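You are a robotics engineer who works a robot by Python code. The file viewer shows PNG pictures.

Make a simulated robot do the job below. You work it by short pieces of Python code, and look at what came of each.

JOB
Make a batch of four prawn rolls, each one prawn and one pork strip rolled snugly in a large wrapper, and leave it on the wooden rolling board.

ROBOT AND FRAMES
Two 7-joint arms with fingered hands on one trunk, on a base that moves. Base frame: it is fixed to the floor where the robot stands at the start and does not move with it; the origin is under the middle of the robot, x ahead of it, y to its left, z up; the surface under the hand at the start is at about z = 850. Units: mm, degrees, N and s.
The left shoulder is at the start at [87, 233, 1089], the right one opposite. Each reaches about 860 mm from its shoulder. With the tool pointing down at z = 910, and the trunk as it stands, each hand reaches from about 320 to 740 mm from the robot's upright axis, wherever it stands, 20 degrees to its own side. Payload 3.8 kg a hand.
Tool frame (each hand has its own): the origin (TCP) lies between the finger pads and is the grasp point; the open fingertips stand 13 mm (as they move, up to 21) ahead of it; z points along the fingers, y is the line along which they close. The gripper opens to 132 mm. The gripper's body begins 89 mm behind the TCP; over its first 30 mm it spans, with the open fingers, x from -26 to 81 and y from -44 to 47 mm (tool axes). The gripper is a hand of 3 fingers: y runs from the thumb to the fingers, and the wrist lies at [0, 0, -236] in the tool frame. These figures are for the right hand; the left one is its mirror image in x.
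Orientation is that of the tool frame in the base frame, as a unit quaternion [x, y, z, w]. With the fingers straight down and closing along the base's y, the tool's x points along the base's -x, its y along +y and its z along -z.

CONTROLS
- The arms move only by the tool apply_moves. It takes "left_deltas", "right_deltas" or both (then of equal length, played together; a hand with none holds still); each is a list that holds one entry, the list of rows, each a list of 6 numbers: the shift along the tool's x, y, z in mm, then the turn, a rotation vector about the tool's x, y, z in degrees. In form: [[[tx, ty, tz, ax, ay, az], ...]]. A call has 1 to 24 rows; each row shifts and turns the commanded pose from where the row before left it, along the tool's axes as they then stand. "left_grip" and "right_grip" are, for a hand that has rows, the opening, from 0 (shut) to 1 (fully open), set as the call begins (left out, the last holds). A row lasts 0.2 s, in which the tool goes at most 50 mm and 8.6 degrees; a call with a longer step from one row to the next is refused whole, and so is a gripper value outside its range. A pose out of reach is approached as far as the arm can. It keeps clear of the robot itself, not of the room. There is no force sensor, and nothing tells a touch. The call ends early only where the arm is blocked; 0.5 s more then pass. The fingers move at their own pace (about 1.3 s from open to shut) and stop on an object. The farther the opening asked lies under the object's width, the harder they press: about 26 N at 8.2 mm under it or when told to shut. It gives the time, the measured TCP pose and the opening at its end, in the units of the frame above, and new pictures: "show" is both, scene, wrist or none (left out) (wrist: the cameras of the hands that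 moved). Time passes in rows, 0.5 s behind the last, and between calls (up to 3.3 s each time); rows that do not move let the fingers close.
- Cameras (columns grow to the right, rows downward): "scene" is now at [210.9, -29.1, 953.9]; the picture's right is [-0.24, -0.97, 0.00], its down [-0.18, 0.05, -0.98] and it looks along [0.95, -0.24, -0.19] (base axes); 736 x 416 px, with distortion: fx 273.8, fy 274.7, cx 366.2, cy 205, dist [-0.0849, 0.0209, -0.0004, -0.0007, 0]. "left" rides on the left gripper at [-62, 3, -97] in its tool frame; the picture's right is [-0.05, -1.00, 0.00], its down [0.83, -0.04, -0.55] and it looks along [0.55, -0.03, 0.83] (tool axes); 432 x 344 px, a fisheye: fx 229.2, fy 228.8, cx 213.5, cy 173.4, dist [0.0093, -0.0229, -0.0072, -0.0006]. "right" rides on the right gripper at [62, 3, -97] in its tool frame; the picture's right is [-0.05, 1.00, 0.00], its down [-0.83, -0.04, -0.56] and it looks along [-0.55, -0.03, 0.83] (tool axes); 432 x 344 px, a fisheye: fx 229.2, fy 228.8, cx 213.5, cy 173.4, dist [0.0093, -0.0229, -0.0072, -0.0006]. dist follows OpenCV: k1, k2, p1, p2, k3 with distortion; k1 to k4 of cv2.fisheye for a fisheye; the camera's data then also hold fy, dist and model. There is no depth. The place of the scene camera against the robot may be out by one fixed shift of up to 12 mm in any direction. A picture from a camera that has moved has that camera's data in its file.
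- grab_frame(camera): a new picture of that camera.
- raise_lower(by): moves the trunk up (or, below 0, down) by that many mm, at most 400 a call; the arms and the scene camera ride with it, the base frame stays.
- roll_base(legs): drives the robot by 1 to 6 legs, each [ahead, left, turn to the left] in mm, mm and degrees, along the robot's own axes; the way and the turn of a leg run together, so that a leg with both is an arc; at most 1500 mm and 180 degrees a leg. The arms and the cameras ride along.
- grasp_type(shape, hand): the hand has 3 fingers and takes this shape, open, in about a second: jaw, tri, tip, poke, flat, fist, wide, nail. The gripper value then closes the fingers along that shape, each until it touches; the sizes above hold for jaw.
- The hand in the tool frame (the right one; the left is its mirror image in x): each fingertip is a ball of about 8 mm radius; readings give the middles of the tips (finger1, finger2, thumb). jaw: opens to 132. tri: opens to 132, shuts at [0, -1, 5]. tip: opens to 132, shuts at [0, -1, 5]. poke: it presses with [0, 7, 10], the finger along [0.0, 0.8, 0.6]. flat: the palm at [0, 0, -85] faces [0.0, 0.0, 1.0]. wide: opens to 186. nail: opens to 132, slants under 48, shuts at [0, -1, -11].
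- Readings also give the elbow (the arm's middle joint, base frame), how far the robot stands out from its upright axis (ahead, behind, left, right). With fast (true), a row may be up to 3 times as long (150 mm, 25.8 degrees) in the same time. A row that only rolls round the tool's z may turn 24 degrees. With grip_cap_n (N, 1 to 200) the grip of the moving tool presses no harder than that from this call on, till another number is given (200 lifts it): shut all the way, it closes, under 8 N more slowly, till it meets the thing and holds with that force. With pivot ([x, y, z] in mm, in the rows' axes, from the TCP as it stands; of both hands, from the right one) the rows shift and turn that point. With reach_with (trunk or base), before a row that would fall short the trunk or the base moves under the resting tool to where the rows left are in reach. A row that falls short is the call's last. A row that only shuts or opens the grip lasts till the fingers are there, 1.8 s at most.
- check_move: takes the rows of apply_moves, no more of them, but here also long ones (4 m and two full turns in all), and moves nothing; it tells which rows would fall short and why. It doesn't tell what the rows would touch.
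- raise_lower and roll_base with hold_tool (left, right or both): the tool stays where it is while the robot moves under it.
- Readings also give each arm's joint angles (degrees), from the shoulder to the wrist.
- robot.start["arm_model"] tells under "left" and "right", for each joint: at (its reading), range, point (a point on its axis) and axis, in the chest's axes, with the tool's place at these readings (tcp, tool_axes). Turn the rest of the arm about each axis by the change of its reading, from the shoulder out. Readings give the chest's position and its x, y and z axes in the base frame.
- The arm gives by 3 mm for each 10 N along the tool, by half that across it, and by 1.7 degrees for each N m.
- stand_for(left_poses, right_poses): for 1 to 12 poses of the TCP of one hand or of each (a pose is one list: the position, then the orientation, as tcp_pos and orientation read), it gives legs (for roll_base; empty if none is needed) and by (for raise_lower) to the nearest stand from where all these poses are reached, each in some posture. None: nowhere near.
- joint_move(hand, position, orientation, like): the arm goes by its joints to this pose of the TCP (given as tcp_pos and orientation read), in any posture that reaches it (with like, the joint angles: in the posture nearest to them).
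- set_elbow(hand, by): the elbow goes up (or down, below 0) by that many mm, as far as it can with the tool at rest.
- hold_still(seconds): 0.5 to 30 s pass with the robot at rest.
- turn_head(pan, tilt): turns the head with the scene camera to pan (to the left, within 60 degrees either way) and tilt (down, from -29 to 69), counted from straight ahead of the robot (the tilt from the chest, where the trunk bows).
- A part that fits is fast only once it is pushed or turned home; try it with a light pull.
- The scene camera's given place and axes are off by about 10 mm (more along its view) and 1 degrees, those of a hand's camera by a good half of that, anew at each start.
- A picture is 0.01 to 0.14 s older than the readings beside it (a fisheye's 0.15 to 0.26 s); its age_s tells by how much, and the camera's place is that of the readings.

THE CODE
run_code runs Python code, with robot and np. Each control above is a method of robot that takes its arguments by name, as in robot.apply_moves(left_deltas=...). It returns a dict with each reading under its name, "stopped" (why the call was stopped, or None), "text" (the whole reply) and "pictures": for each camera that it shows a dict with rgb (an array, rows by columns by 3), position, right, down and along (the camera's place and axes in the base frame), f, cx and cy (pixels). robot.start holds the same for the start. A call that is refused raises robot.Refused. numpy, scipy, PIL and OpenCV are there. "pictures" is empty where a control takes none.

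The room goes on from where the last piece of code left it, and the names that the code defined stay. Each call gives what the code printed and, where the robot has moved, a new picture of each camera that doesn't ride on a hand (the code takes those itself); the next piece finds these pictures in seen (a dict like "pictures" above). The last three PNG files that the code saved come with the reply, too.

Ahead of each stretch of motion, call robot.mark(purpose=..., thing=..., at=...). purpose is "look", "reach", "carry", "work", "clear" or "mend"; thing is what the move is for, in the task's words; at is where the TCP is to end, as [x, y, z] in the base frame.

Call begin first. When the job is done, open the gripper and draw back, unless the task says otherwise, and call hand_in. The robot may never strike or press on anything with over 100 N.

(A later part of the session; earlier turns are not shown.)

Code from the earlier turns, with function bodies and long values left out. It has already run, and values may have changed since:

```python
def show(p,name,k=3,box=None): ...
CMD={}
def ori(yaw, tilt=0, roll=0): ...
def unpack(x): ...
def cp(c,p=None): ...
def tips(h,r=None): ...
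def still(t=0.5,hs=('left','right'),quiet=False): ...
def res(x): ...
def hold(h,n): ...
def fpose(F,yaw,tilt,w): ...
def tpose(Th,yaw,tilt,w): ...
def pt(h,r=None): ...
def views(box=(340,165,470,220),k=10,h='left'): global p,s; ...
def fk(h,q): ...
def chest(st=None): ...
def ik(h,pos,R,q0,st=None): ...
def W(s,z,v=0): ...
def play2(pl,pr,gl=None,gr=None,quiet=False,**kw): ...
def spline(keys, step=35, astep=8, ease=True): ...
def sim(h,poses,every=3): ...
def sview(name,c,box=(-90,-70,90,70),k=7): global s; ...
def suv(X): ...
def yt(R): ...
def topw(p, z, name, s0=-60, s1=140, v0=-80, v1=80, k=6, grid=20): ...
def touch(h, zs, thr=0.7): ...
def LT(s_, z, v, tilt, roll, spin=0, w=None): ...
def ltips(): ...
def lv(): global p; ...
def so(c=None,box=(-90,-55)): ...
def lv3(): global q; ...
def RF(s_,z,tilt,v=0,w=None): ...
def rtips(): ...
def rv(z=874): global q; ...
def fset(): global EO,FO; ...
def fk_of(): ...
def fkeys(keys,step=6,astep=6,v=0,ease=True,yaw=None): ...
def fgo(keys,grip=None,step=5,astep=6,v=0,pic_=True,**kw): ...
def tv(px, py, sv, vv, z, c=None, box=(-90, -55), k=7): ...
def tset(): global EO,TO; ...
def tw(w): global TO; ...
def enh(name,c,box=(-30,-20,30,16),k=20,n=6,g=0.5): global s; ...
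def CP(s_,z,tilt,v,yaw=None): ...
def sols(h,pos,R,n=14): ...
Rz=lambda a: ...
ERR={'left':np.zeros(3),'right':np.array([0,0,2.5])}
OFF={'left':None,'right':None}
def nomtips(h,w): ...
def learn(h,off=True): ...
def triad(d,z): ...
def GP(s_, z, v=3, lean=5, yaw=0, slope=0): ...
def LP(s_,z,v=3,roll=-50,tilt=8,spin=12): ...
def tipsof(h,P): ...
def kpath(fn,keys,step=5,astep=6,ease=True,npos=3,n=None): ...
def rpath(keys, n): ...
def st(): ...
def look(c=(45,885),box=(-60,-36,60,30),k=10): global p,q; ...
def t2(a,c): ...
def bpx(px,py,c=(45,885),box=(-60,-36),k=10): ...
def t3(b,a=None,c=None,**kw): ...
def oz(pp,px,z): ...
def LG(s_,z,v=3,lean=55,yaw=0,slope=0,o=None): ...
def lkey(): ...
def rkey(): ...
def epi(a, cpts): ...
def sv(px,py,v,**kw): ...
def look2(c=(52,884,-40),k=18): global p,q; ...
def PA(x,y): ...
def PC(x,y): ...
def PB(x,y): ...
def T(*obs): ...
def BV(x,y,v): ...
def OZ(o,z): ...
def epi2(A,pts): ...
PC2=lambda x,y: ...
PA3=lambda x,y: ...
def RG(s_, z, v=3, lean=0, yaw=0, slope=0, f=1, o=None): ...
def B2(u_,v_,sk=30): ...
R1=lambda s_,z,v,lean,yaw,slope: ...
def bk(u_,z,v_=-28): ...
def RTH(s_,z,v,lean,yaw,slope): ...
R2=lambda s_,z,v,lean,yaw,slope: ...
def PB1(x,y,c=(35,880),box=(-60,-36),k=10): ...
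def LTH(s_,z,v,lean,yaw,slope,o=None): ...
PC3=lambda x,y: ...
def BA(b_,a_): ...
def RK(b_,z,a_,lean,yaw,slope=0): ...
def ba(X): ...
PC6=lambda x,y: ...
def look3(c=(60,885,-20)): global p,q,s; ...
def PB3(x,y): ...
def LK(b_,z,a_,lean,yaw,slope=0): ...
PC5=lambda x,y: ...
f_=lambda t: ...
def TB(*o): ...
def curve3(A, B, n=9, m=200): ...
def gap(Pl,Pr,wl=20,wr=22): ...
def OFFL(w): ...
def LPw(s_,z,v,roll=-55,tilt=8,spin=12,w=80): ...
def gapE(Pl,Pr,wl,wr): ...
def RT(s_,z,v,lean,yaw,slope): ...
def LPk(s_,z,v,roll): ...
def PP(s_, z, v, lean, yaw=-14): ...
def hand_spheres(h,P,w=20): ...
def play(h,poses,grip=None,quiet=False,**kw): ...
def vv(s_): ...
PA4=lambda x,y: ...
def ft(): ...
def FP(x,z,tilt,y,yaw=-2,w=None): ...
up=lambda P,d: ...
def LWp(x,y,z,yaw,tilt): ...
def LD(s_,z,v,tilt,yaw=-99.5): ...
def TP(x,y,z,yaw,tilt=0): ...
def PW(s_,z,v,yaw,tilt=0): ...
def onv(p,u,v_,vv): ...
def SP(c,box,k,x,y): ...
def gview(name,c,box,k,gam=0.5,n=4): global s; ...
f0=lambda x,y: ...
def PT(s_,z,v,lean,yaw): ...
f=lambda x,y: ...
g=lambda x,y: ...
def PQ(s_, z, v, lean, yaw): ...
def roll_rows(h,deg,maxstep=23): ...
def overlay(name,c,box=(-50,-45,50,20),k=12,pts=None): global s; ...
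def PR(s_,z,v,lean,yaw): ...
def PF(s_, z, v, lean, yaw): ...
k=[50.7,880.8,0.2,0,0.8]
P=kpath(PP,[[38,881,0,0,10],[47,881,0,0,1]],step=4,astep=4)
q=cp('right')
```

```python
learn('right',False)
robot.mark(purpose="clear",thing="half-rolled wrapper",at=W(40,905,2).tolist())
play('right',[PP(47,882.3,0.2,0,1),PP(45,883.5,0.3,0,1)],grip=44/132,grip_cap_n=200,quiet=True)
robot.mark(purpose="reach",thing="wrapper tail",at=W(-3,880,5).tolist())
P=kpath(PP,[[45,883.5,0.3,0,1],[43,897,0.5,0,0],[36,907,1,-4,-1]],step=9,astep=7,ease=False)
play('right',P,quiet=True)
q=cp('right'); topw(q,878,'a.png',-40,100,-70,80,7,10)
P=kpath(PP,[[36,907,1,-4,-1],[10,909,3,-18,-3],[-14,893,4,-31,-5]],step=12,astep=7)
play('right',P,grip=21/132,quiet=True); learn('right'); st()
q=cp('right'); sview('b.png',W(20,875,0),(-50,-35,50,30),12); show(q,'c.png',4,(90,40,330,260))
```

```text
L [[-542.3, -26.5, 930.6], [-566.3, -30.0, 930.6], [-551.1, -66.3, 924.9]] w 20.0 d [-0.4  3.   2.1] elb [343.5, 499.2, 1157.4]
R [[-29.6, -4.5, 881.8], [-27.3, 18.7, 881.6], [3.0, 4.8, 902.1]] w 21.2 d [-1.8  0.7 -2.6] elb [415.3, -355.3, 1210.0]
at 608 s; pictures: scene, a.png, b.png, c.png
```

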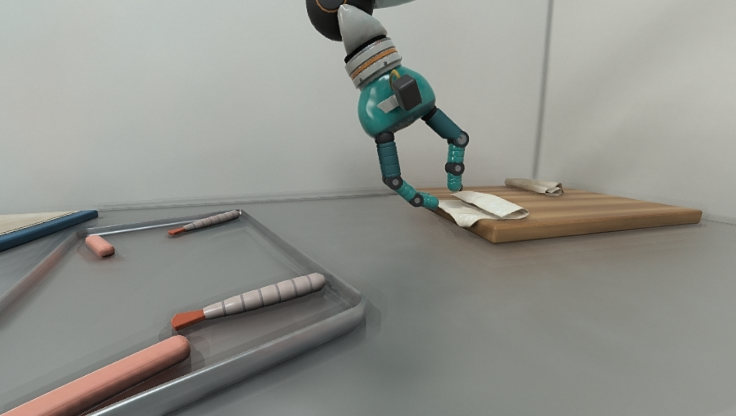

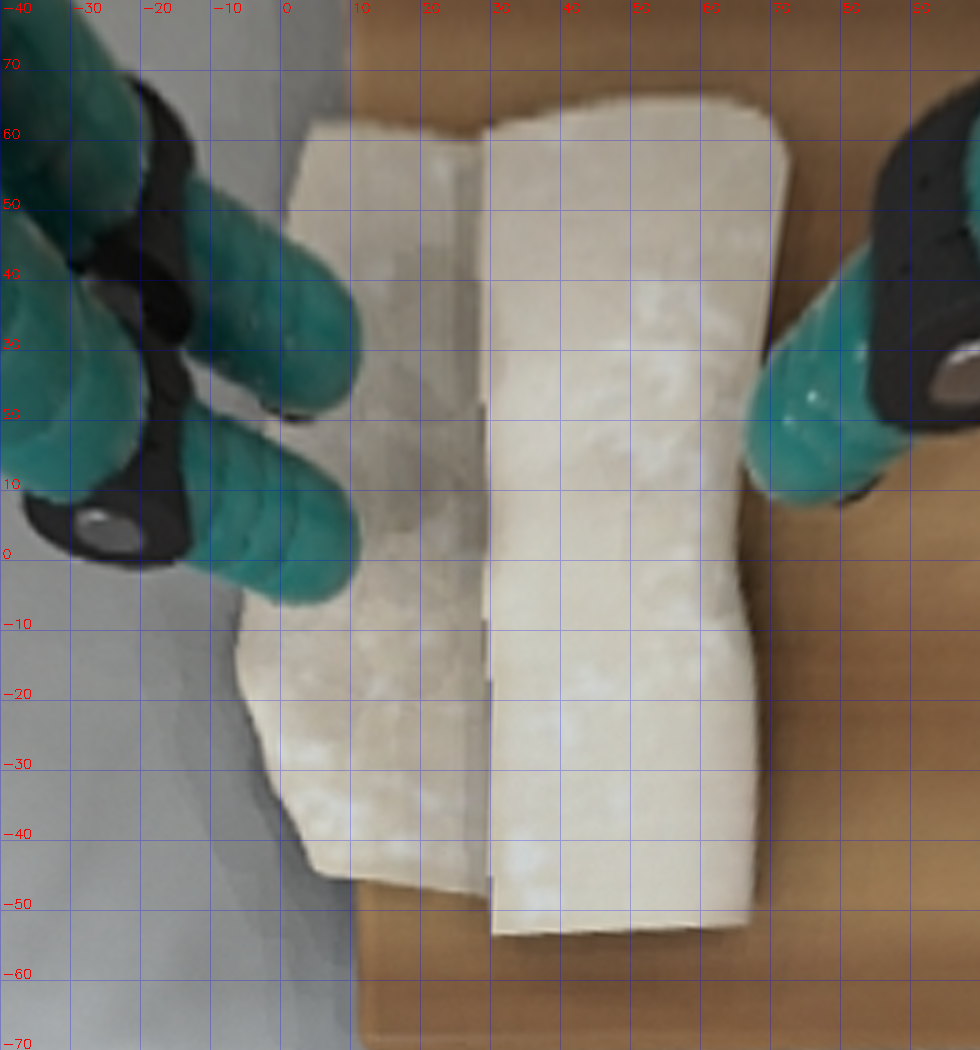

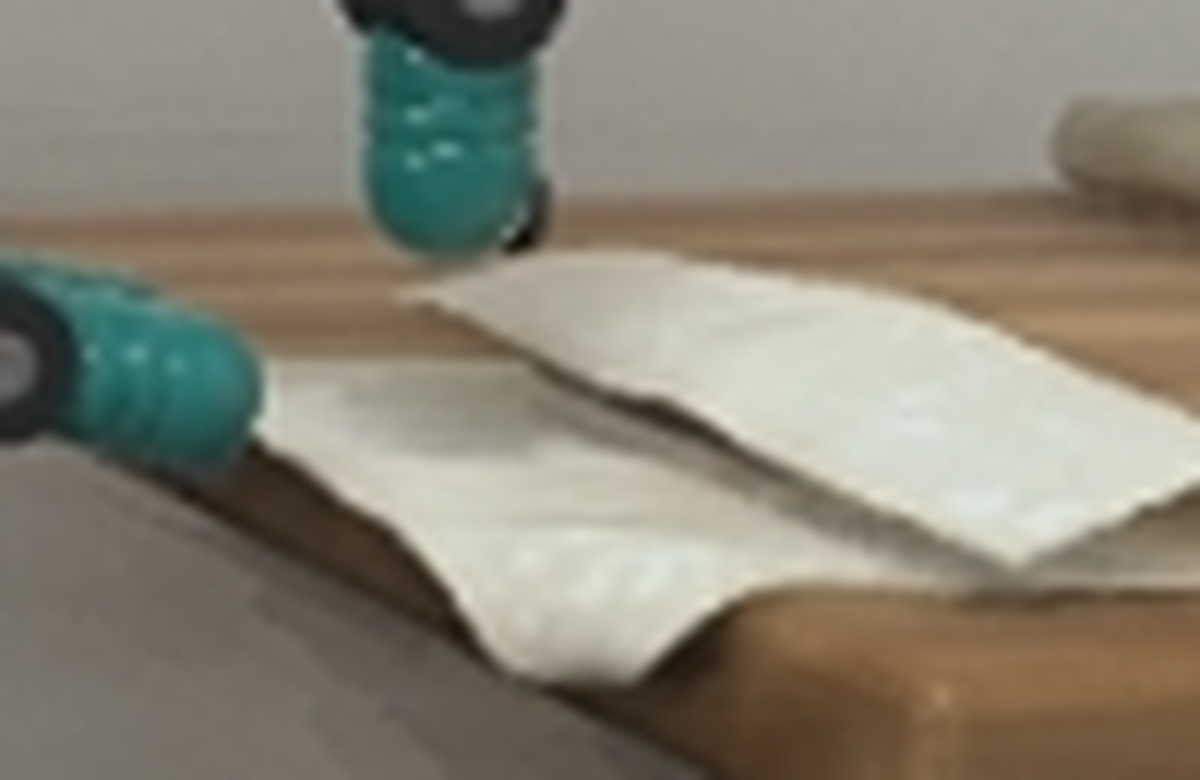

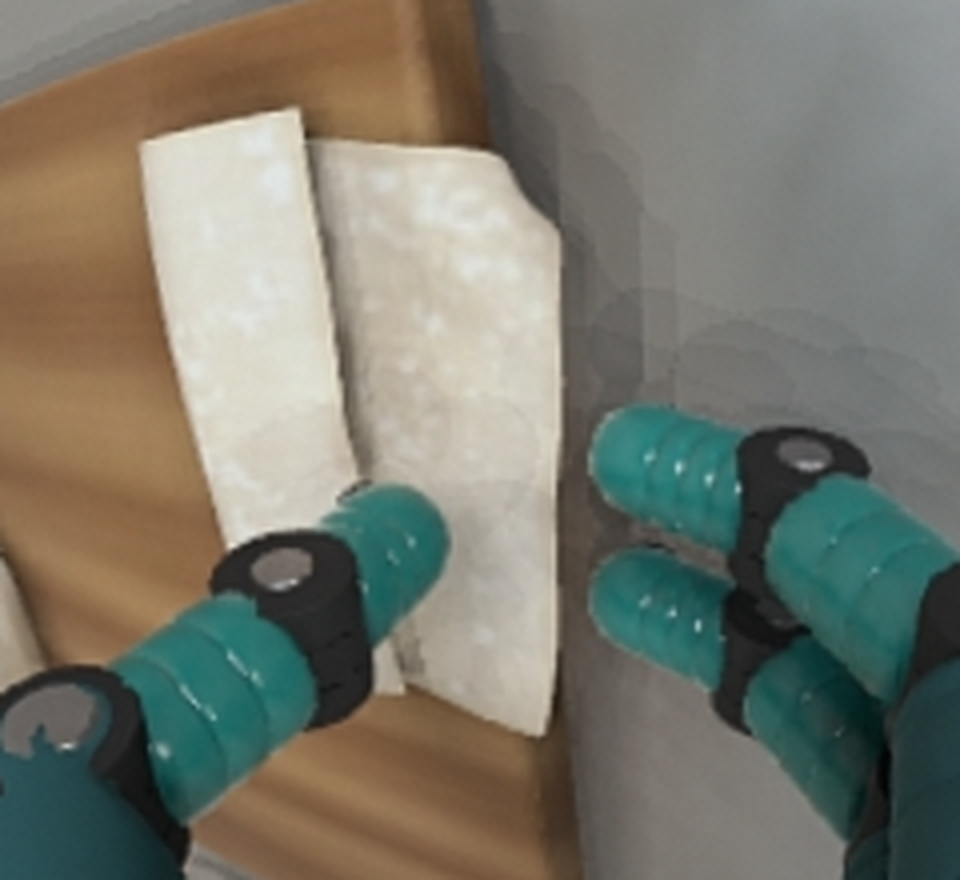

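```python
f=lambda x,y: SP(W(20,875,0),(-50,-35),12,x,y)
g=lambda x,y: (q,90+x/4-0.5,40+y/4-0.5)
print(curve3([f(500,675),f(450,595),f(395,530),f(320,482),f(255,432)],[g(560,235),g(562,350),g(560,450),g(556,600),g(545,735)],8))
print(curve3([f(1020,568),f(850,495),f(680,410),f(600,385),f(405,293)],[g(298,108),g(320,260),g(345,420),g(360,490),g(405,692)],7))
topw(q,869,'c.png',-50,90,-60,70,7,10)
```

```text
[[ -3.4 -20.9 856.3   0. ]
 [ -5.1 -18.3 860.    0. ]
 [ -6.5 -14.9 863.4   0. ]
 [ -7.4  -9.7 866.1   0. ]
 [ -7.   -0.9 867.4   0. ]
 [ -5.4  11.5 867.4   0. ]
 [ -3.9  24.2 867.7   0. ]
 [ -2.7  36.8 868.4   0. ]]
[[ 30.4 -52.  873.    0. ]
 [ 30.5 -36.8 873.6   0. ]
 [ 30.9 -19.7 874.2   0. ]
 [ 30.3  -2.7 875.8   0. ]
 [ 30.5  18.  875.8   0. ]
 [ 29.1  37.8 877.5   0. ]
 [ 26.4  56.8 880.1   0.3]]
at 608 s; pictures: c.png
```

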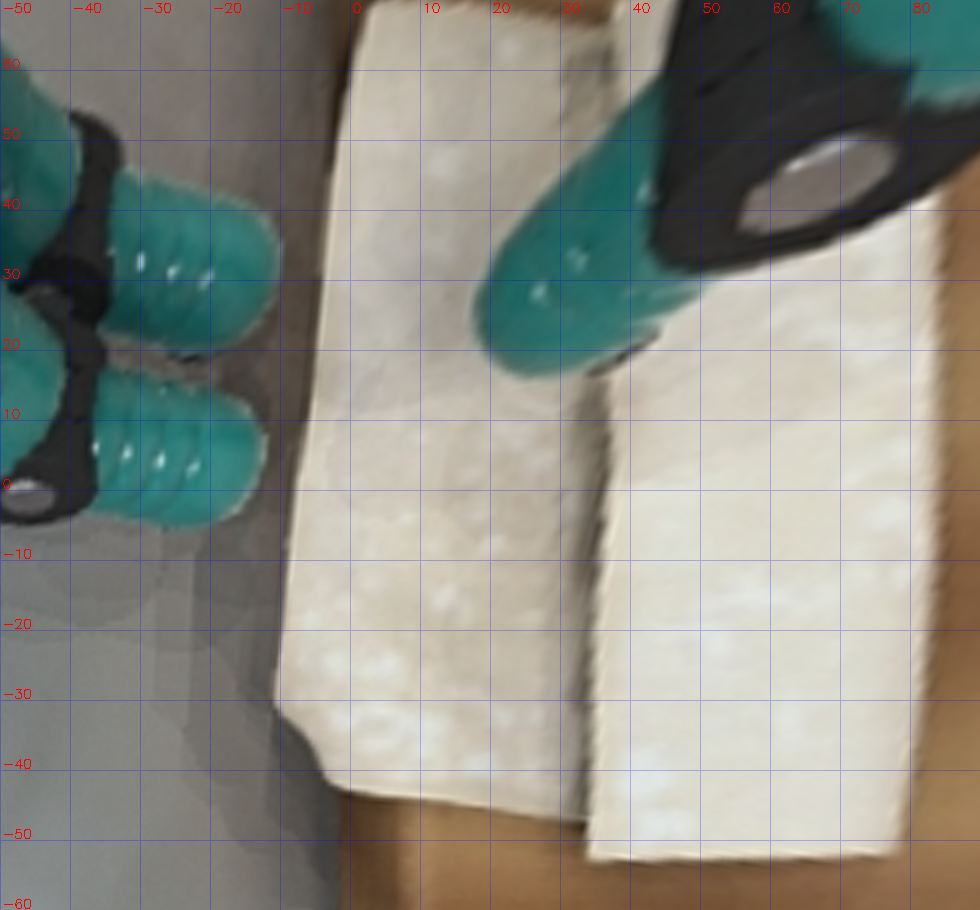

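```python
P=kpath(PP,[[-12.7,891.8,6,-31,-5],[-9,878,6,-31.5,-5.5],[-4,871.6,6,-32,-6],[1,870.6,6,-32,-6]],step=5,astep=7)
play('right',P,quiet=True); st(); sview('c.png',W(20,875,0),(-50,-35,50,30),12)
t_=np.array([suv(x) for x in tips('right')]); F_=(t_[0]+t_[1])/2; print(F_)
learn('right')
def PG(s_,z,v,lean,yaw):   # middle of the two fingertips, thumb toward +s
    R=ori(80.5+yaw,lean); return (W(s_,z,v)+ERR['right']-R.apply((OFF['right'][0]+OFF['right'][1])/2),R)
robot.mark(purpose="work",thing="wrapper tail",at=W(7,880,6).tolist())
P=kpath(PG,[[F_[0],F_[2],F_[1],-32,-6],[-8,860.4,7,-32,-6],[-7,863,7,-31.5,-6],[-9,868.3,7,-30,-6]],step=4,astep=7)
play('right',P,quiet=True); st()
play('right',[CMD['right']]*4,grip=0,grip_cap_n=5,quiet=True); st()
q=cp('right'); sview('b.png',W(20,875,0),(-50,-35,50,30),12); show(q,'a.png',4,(90,40,330,260))
```

```text
L [[-542.4, -26.5, 930.5], [-566.4, -30.0, 930.5], [-551.2, -66.3, 924.8]] w 20.0 d [-0.4  2.9  2.2] elb [343.5, 499.2, 1157.4]
R [[-18.4, -5.2, 858.4], [-15.8, 17.9, 858.2], [14.0, 3.7, 879.1]] w 21.1 d [-1.4 -1.6 -1.4] elb [421.2, -362.2, 1202.9]
[-17.1   6.3 858.3]
L [[-542.4, -26.4, 930.4], [-566.4, -29.9, 930.4], [-551.3, -66.2, 924.7]] w 20.0 d [-0.5  2.9  2.3] elb [343.5, 499.2, 1157.4]
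R [[-10.2, -4.5, 869.0], [-7.7, 18.7, 868.8], [23.5, 4.0, 889.5]] w 21.9 d [-1.4 -1.5 -2. ] elb [409.6, -376.2, 1204.4]
L [[-542.7, -26.5, 930.5], [-566.7, -30.1, 930.5], [-551.5, -66.4, 924.8]] w 20.0 d [-0.4  2.6  2.2] elb [343.5, 499.2, 1157.4]
R [[0.1, -5.3, 875.7], [1.9, 18.4, 874.7], [11.6, 4.6, 883.0]] w 0.0 d [-1.2 -1.9 -2.9] elb [413.3, -374.3, 1206.8]
at 612 s; pictures: scene, c.png, b.png, a.png
```

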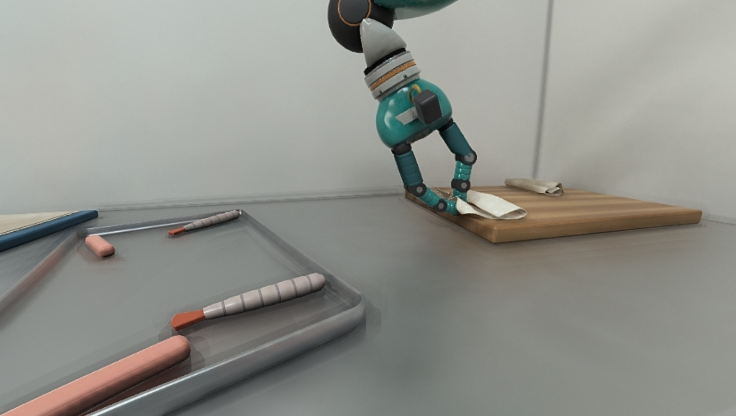

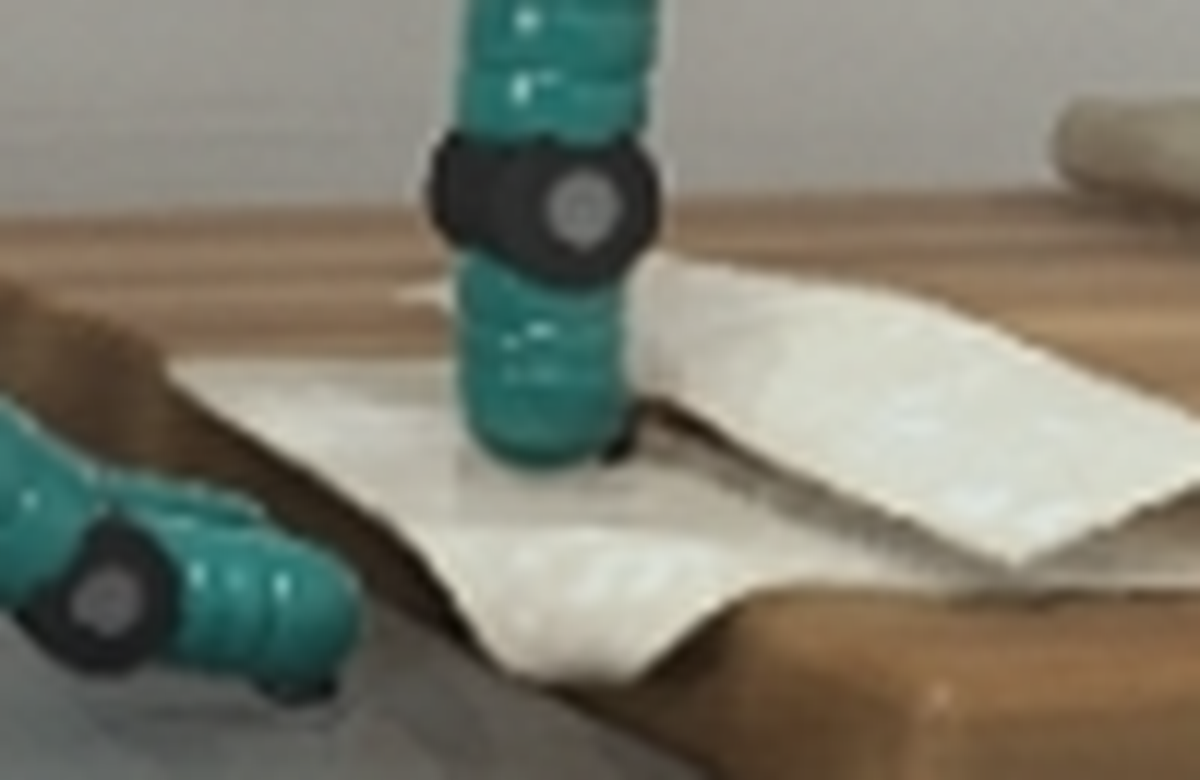

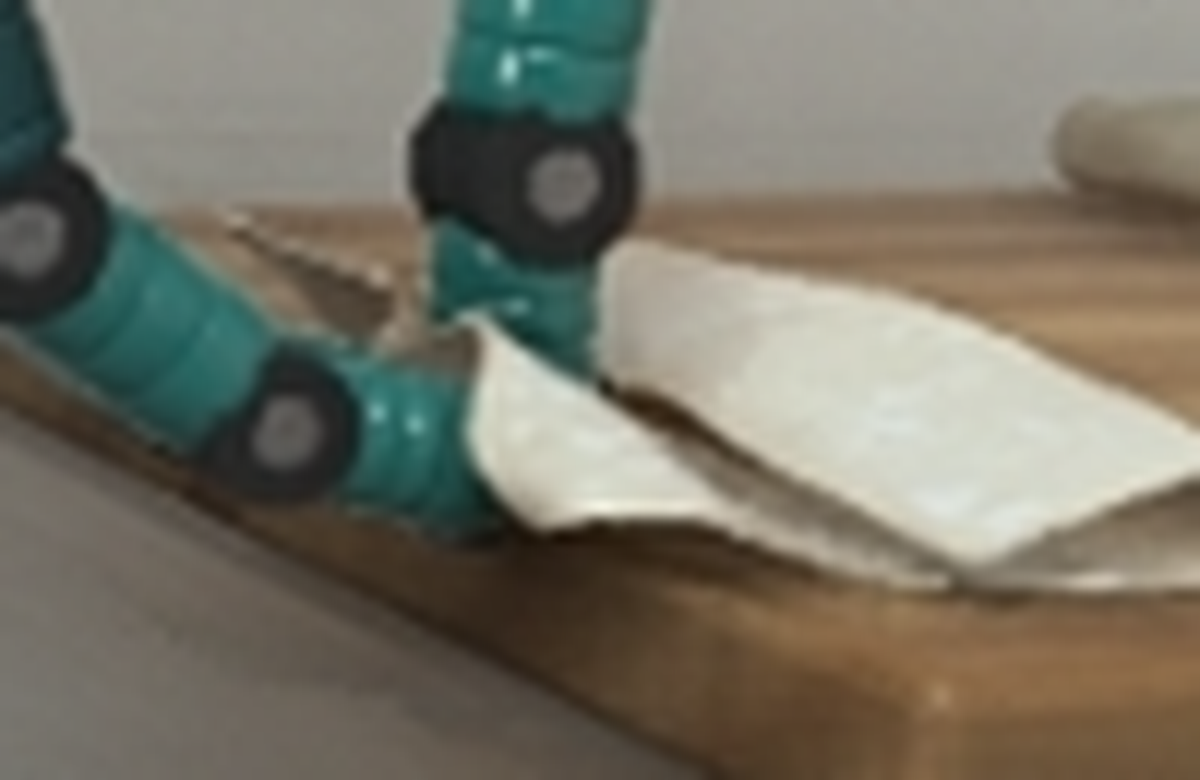

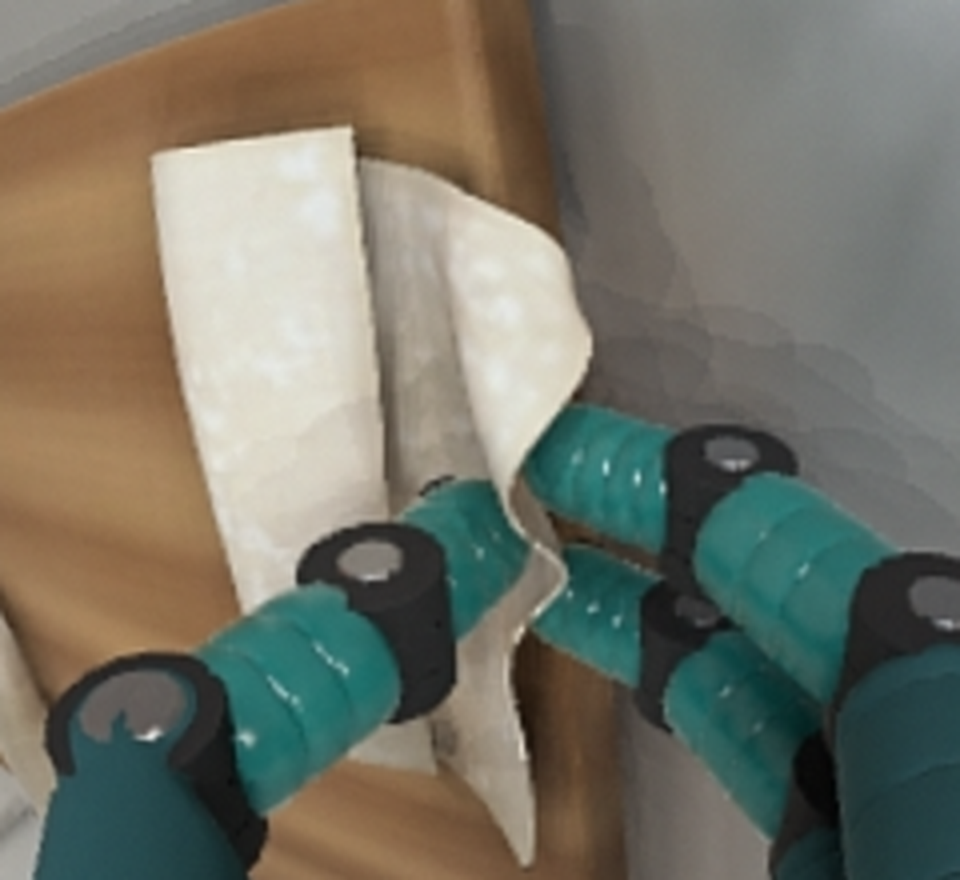

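```python
learn('right')
robot.mark(purpose="work",thing="wrapper tail",at=W(58,903,5).tolist())
P=kpath(PP,[[6.2,879,5.5,-30,-6],[9.5,888,5.5,-27,-5.5],[16,895.5,5.3,-19,-4],[26,901,5,-8,-2.5],[37,903,5,3,-1],[48,902,5,13,0]],step=5,astep=5)
play('right',P,quiet=True); st()
q=cp('right'); sview('b.png',W(55,880,0),(-50,-35,50,30),12); show(q,'a.png',4,(90,40,330,260)); topw(q,878,'c.png',0,130,-70,70,7,10)
```

```text
L [[-542.5, -26.5, 930.5], [-566.5, -30.0, 930.5], [-551.3, -66.3, 924.8]] w 20.0 d [-0.4  2.8  2.2] elb [343.9, 498.9, 1164.4]
R [[42.6, -7.1, 901.5], [40.9, 15.5, 901.4], [53.3, 4.0, 900.2]] w 0.0 d [-0.2 -0.  -2. ] elb [281.6, -513.1, 1182.6]
at 615 s; pictures: scene, b.png, a.png, c.png
```

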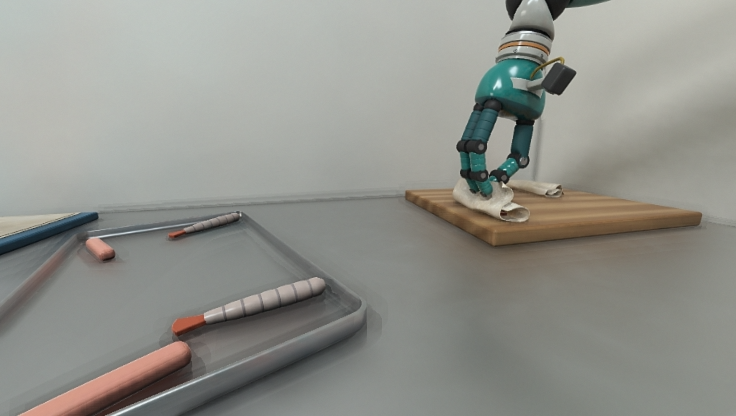

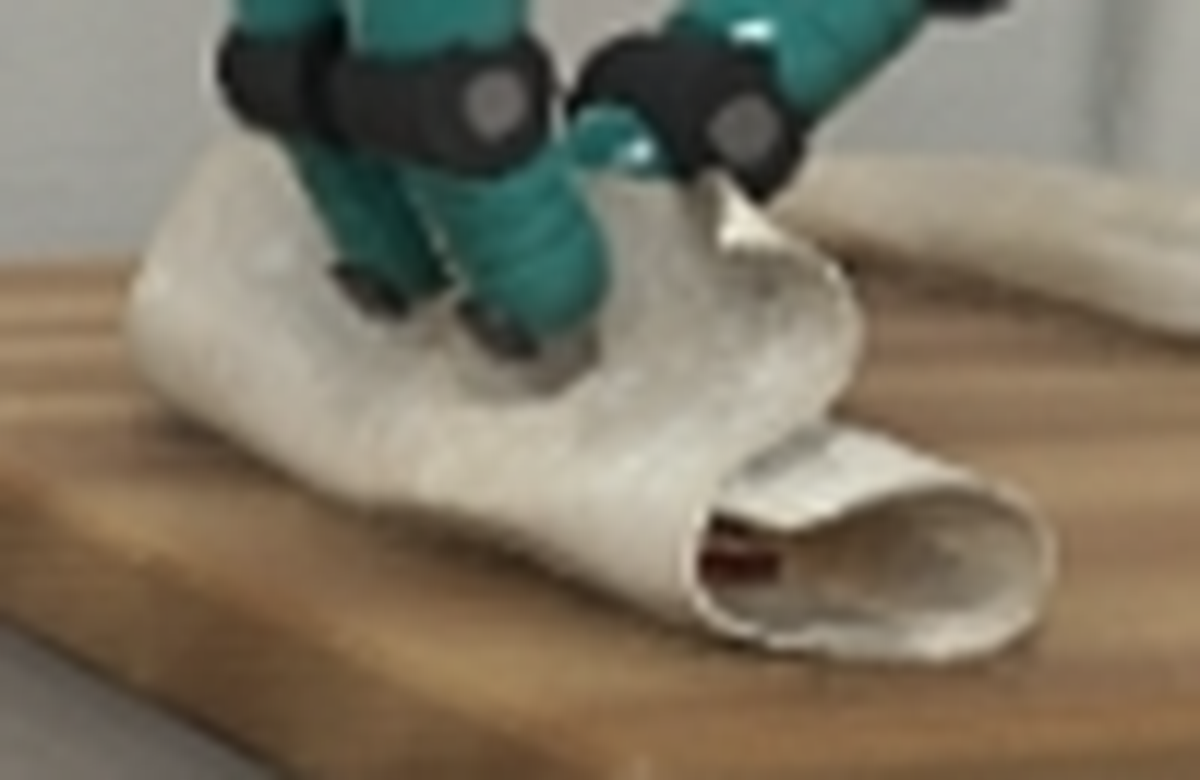

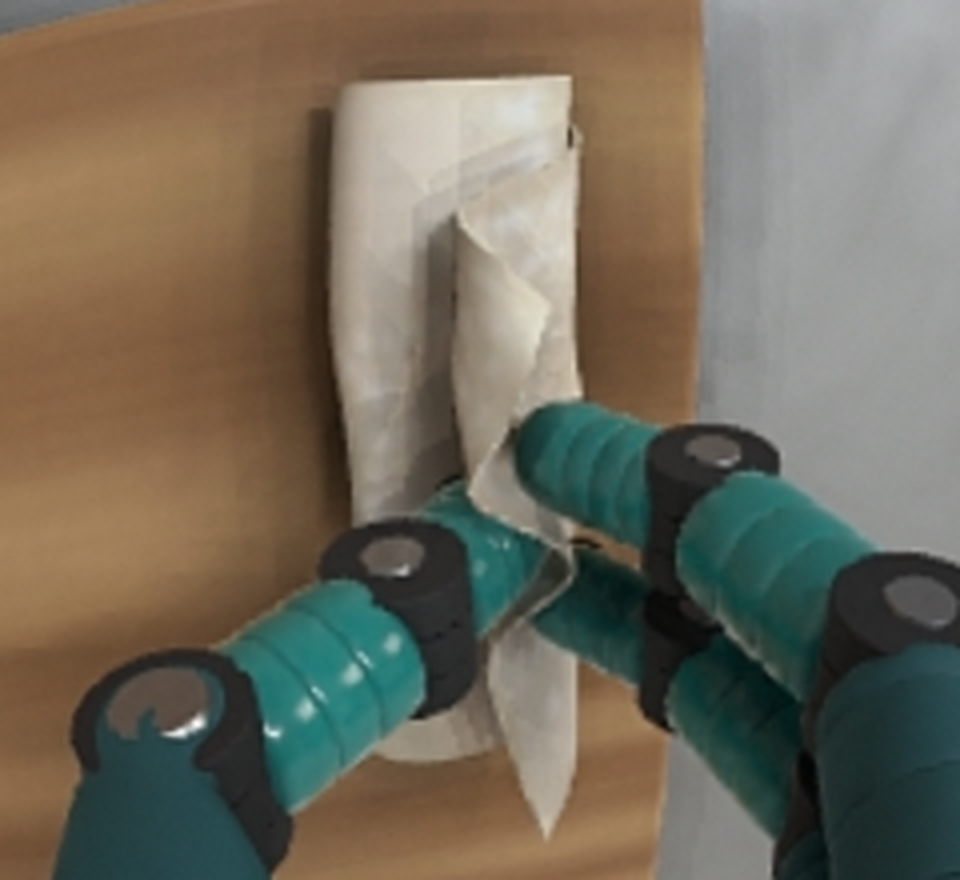

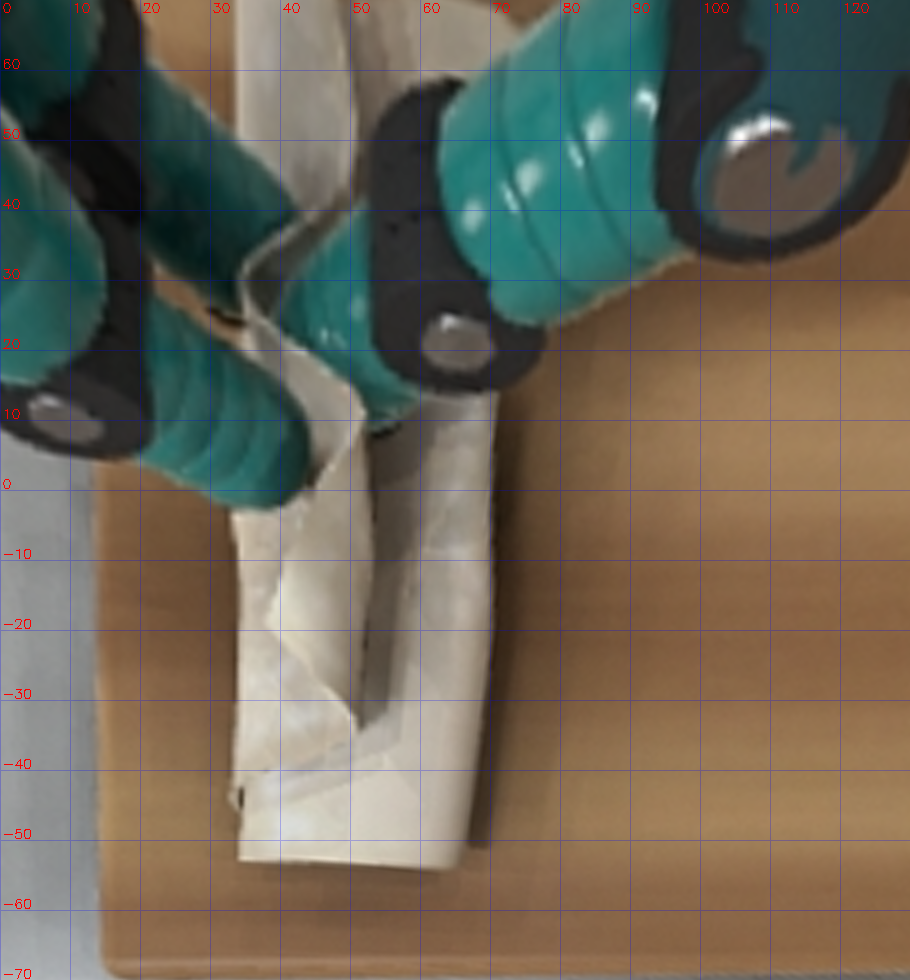

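```python
learn('right')
P=kpath(PP,[[47.5,900.9,4.2,13,0],[55,900.3,4.2,19,1],[61,899.3,4.2,24,1.5]],step=4,astep=5)
play('right',P,quiet=True); st()
q=cp('right'); sview('b.png',W(55,880,0),(-50,-35,50,30),12); show(q,'a.png',4,(90,40,330,260)); topw(q,878,'c.png',0,130,-70,70,7,10)
```

```text
L [[-542.3, -26.5, 930.5], [-566.3, -30.0, 930.5], [-551.1, -66.3, 924.8]] w 20.0 d [-0.4  3.   2.2] elb [343.9, 498.9, 1164.4]
R [[53.4, -5.1, 900.3], [51.1, 17.5, 900.5], [63.4, 6.3, 896.9]] w 0.0 d [-2.7 -0.3 -1.1] elb [259.9, -527.5, 1170.6]
at 617 s; pictures: scene, b.png, a.png, c.png
```

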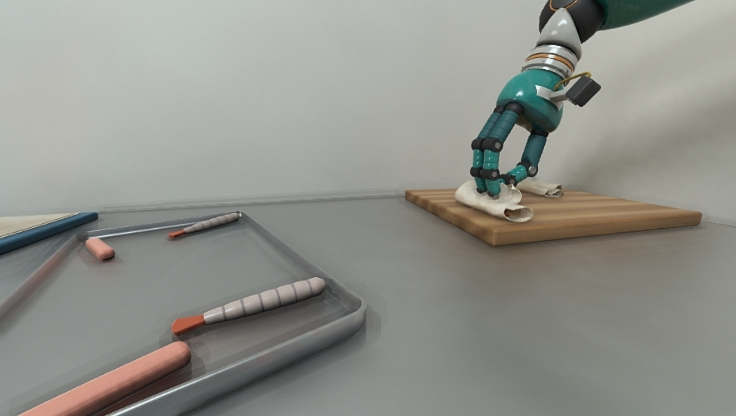

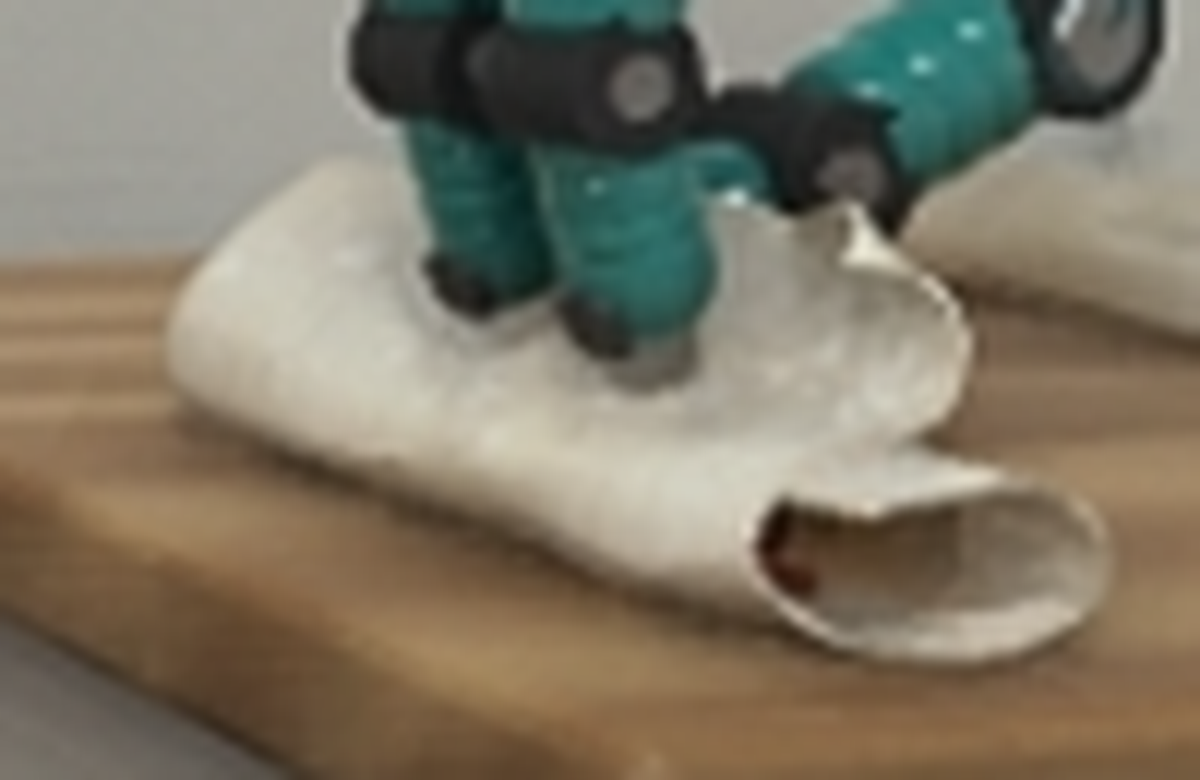

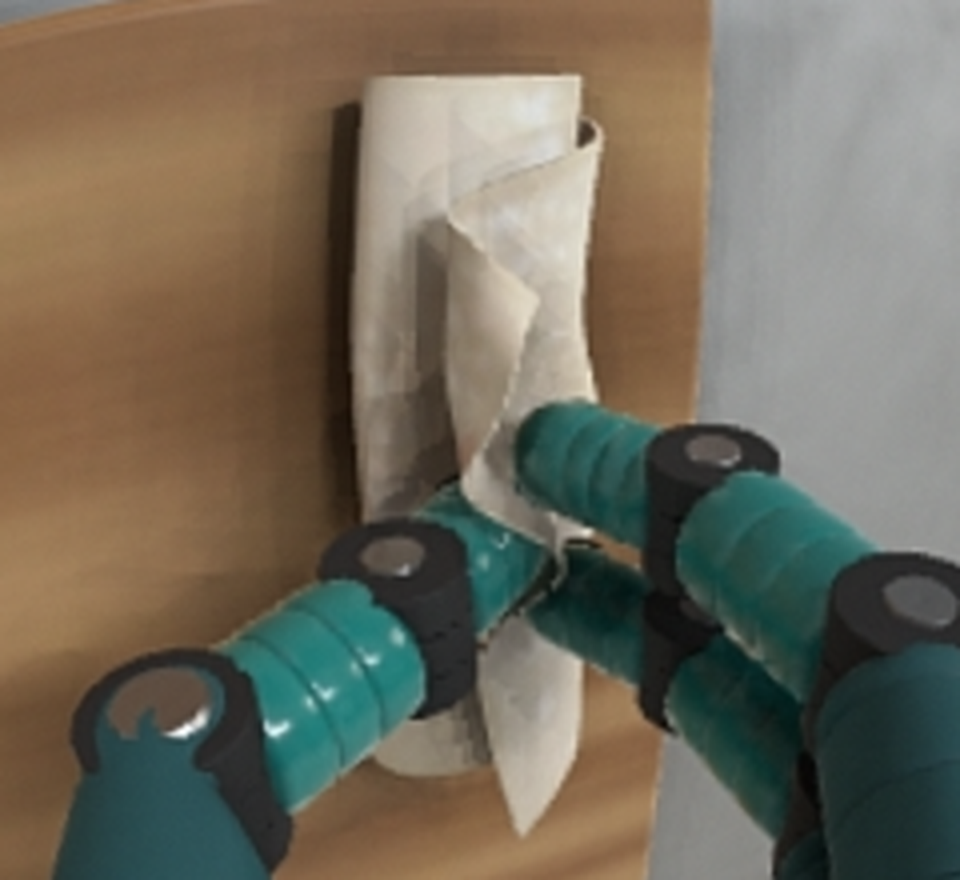

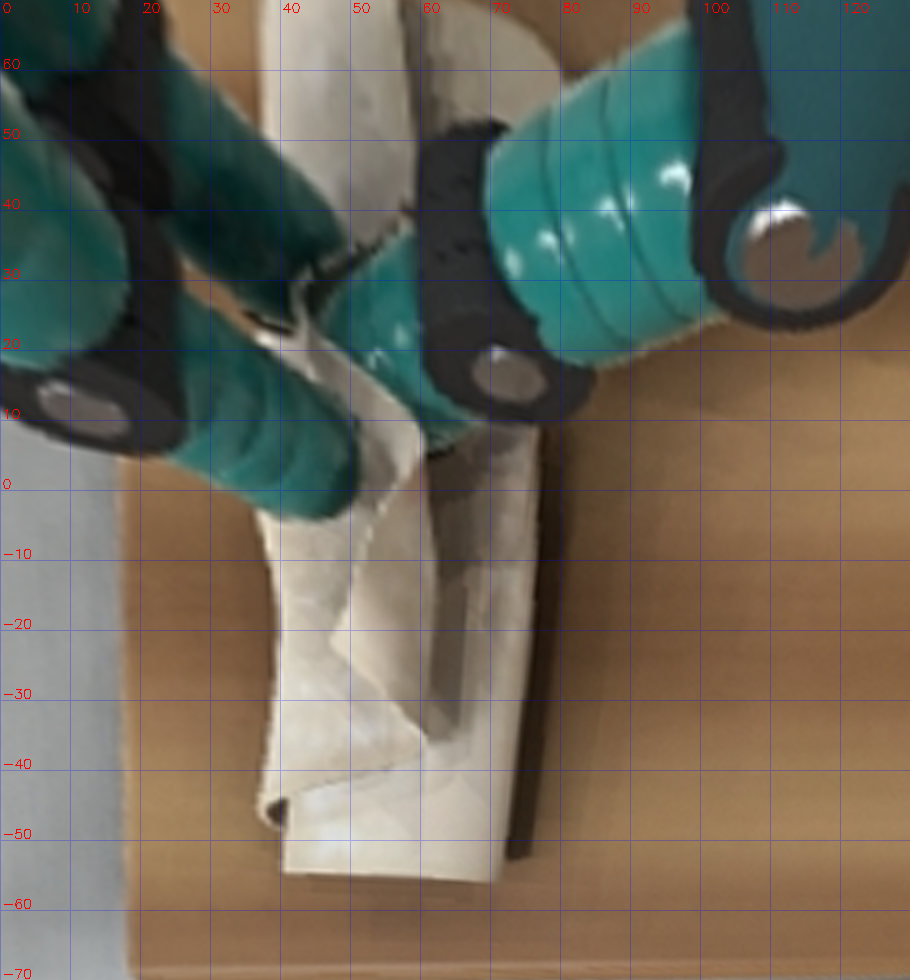

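```python
learn('right',False)
robot.mark(purpose="work",thing="wrapper tail",at=W(72,898,4).tolist())
P=kpath(PP,[[58.3,898.8,6,24,1.5],[65,897.5,5.5,20,1.5],[73,894,5,14,1]],n=3)
play('right',P,grip=14/132,grip_cap_n=200,quiet=True); st()
q=cp('right'); sview('b.png',W(55,880,0),(-50,-35,50,30),12); show(q,'a.png',4,(90,40,330,260)); topw(q,878,'c.png',0,130,-70,70,7,10)
```

```text
L [[-542.4, -26.5, 930.7], [-566.4, -30.0, 930.7], [-551.2, -66.3, 925.0]] w 20.0 d [-0.4  2.9  2. ] elb [341.0, 494.7, 1158.3]
R [[56.6, -7.6, 896.7], [56.7, 16.2, 897.5], [88.2, 4.8, 891.0]] w 15.2 d [-2.  -1.4 -1. ] elb [267.4, -520.9, 1180.3]
at 618 s; pictures: scene, b.png, a.png, c.png
```

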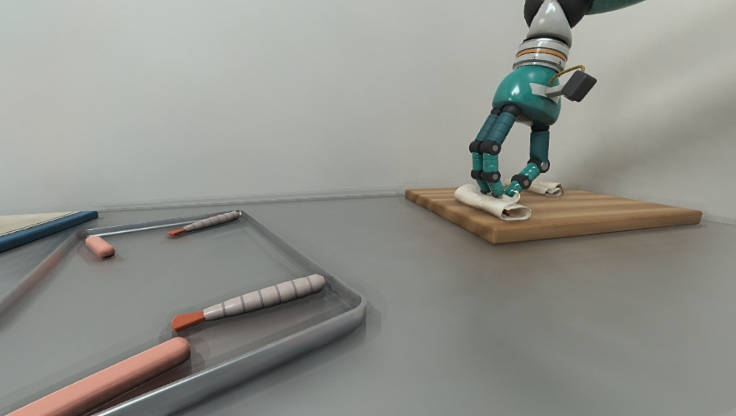

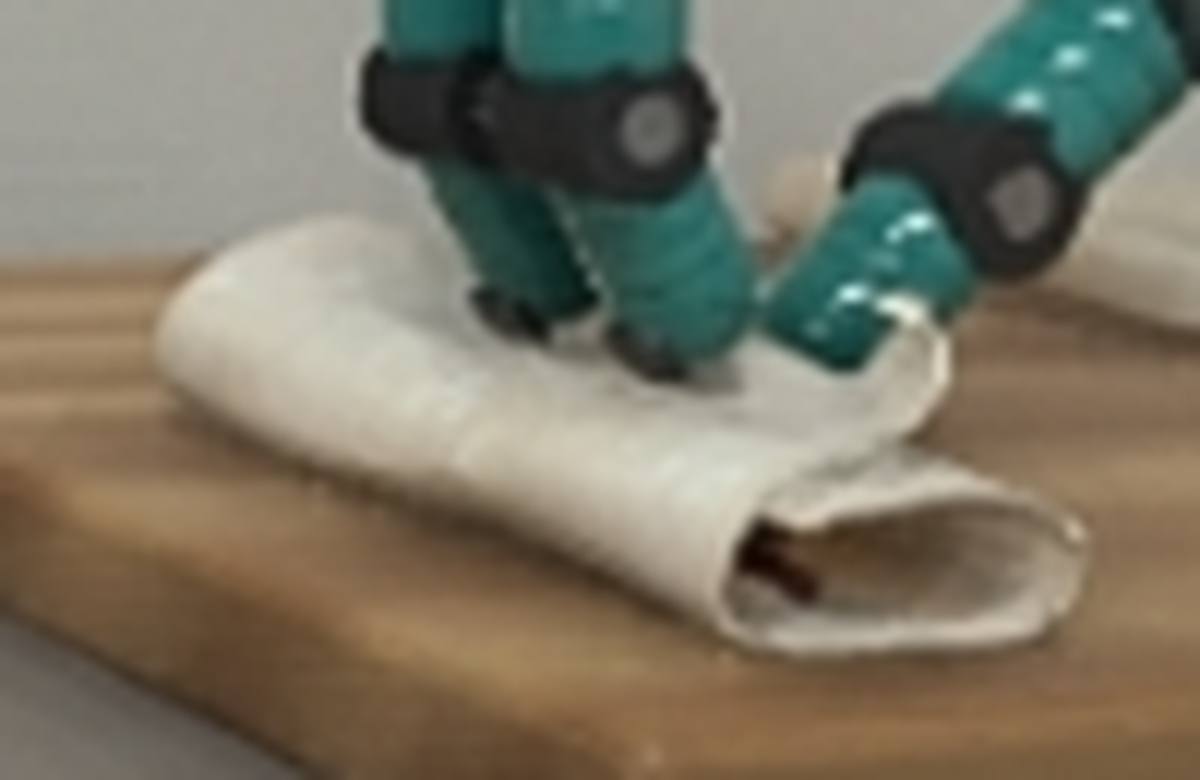

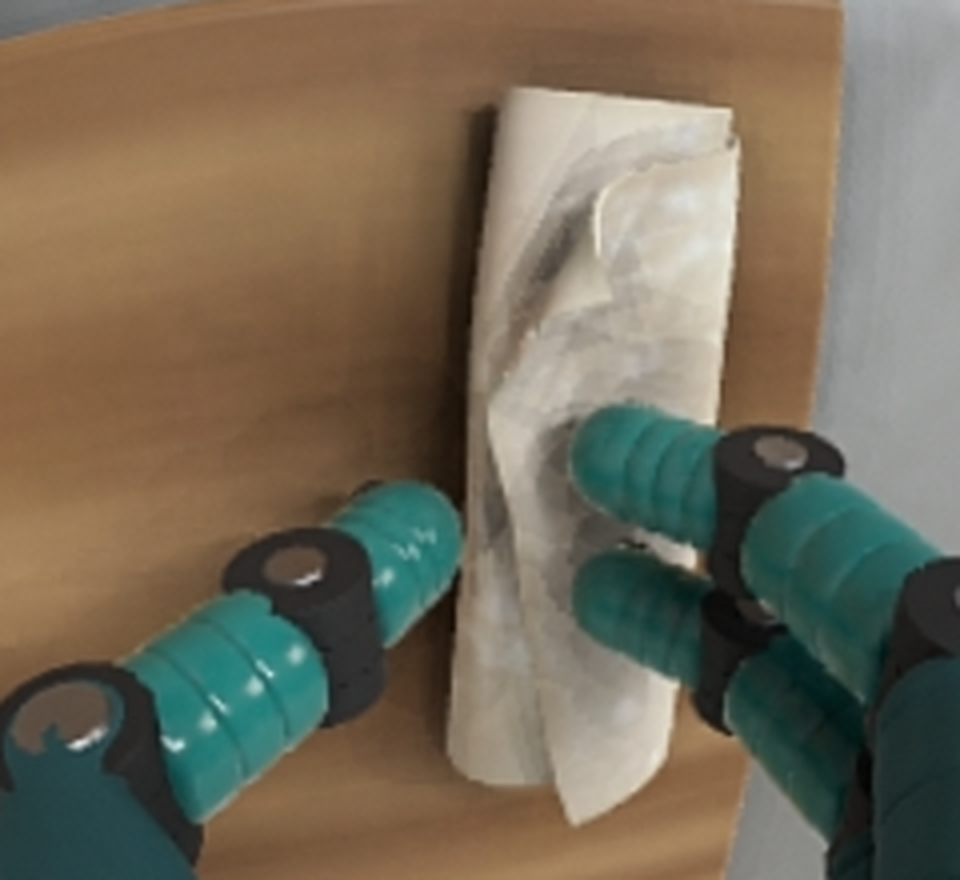

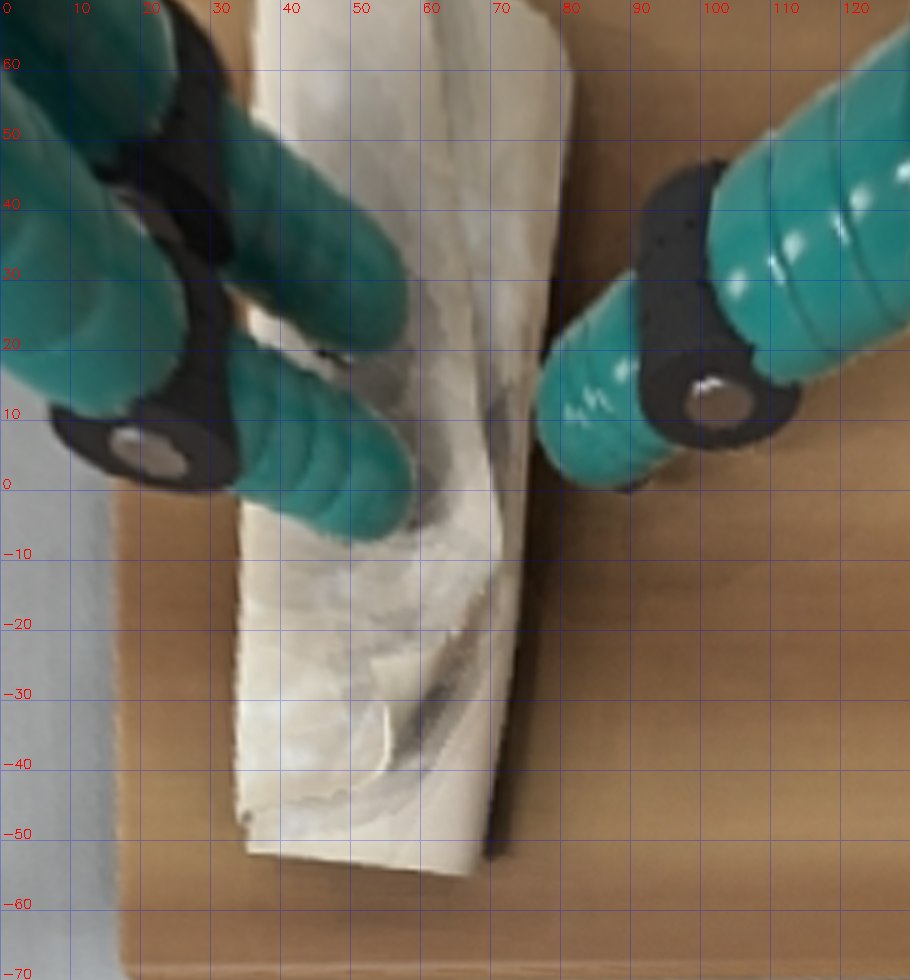

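```python
learn('right')
robot.mark(purpose="reach",thing="roll 2",at=W(55,888,4).tolist())
P=kpath(PP,[[72.4,894,4.6,14,1],[70,902,4.6,9,0]],n=3)
play('right',P,quiet=True); st()
play('right',[CMD['right']],quiet=True)
q=cp('right'); sview('b.png',W(55,880,0),(-50,-35,50,30),12); topw(q,880,'c.png',0,130,-70,80,7,10)
```

```text
L [[-542.5, -26.4, 930.4], [-566.5, -29.9, 930.4], [-551.4, -66.2, 924.7]] w 20.0 d [-0.5  2.8  2.3] elb [341.0, 494.7, 1158.3]
R [[55.2, -7.1, 903.1], [55.6, 16.6, 904.0], [87.4, 4.7, 900.4]] w 15.2 d [-1.6 -0.5 -0.7] elb [274.6, -515.6, 1191.7]
at 619 s; pictures: scene, b.png, c.png
```

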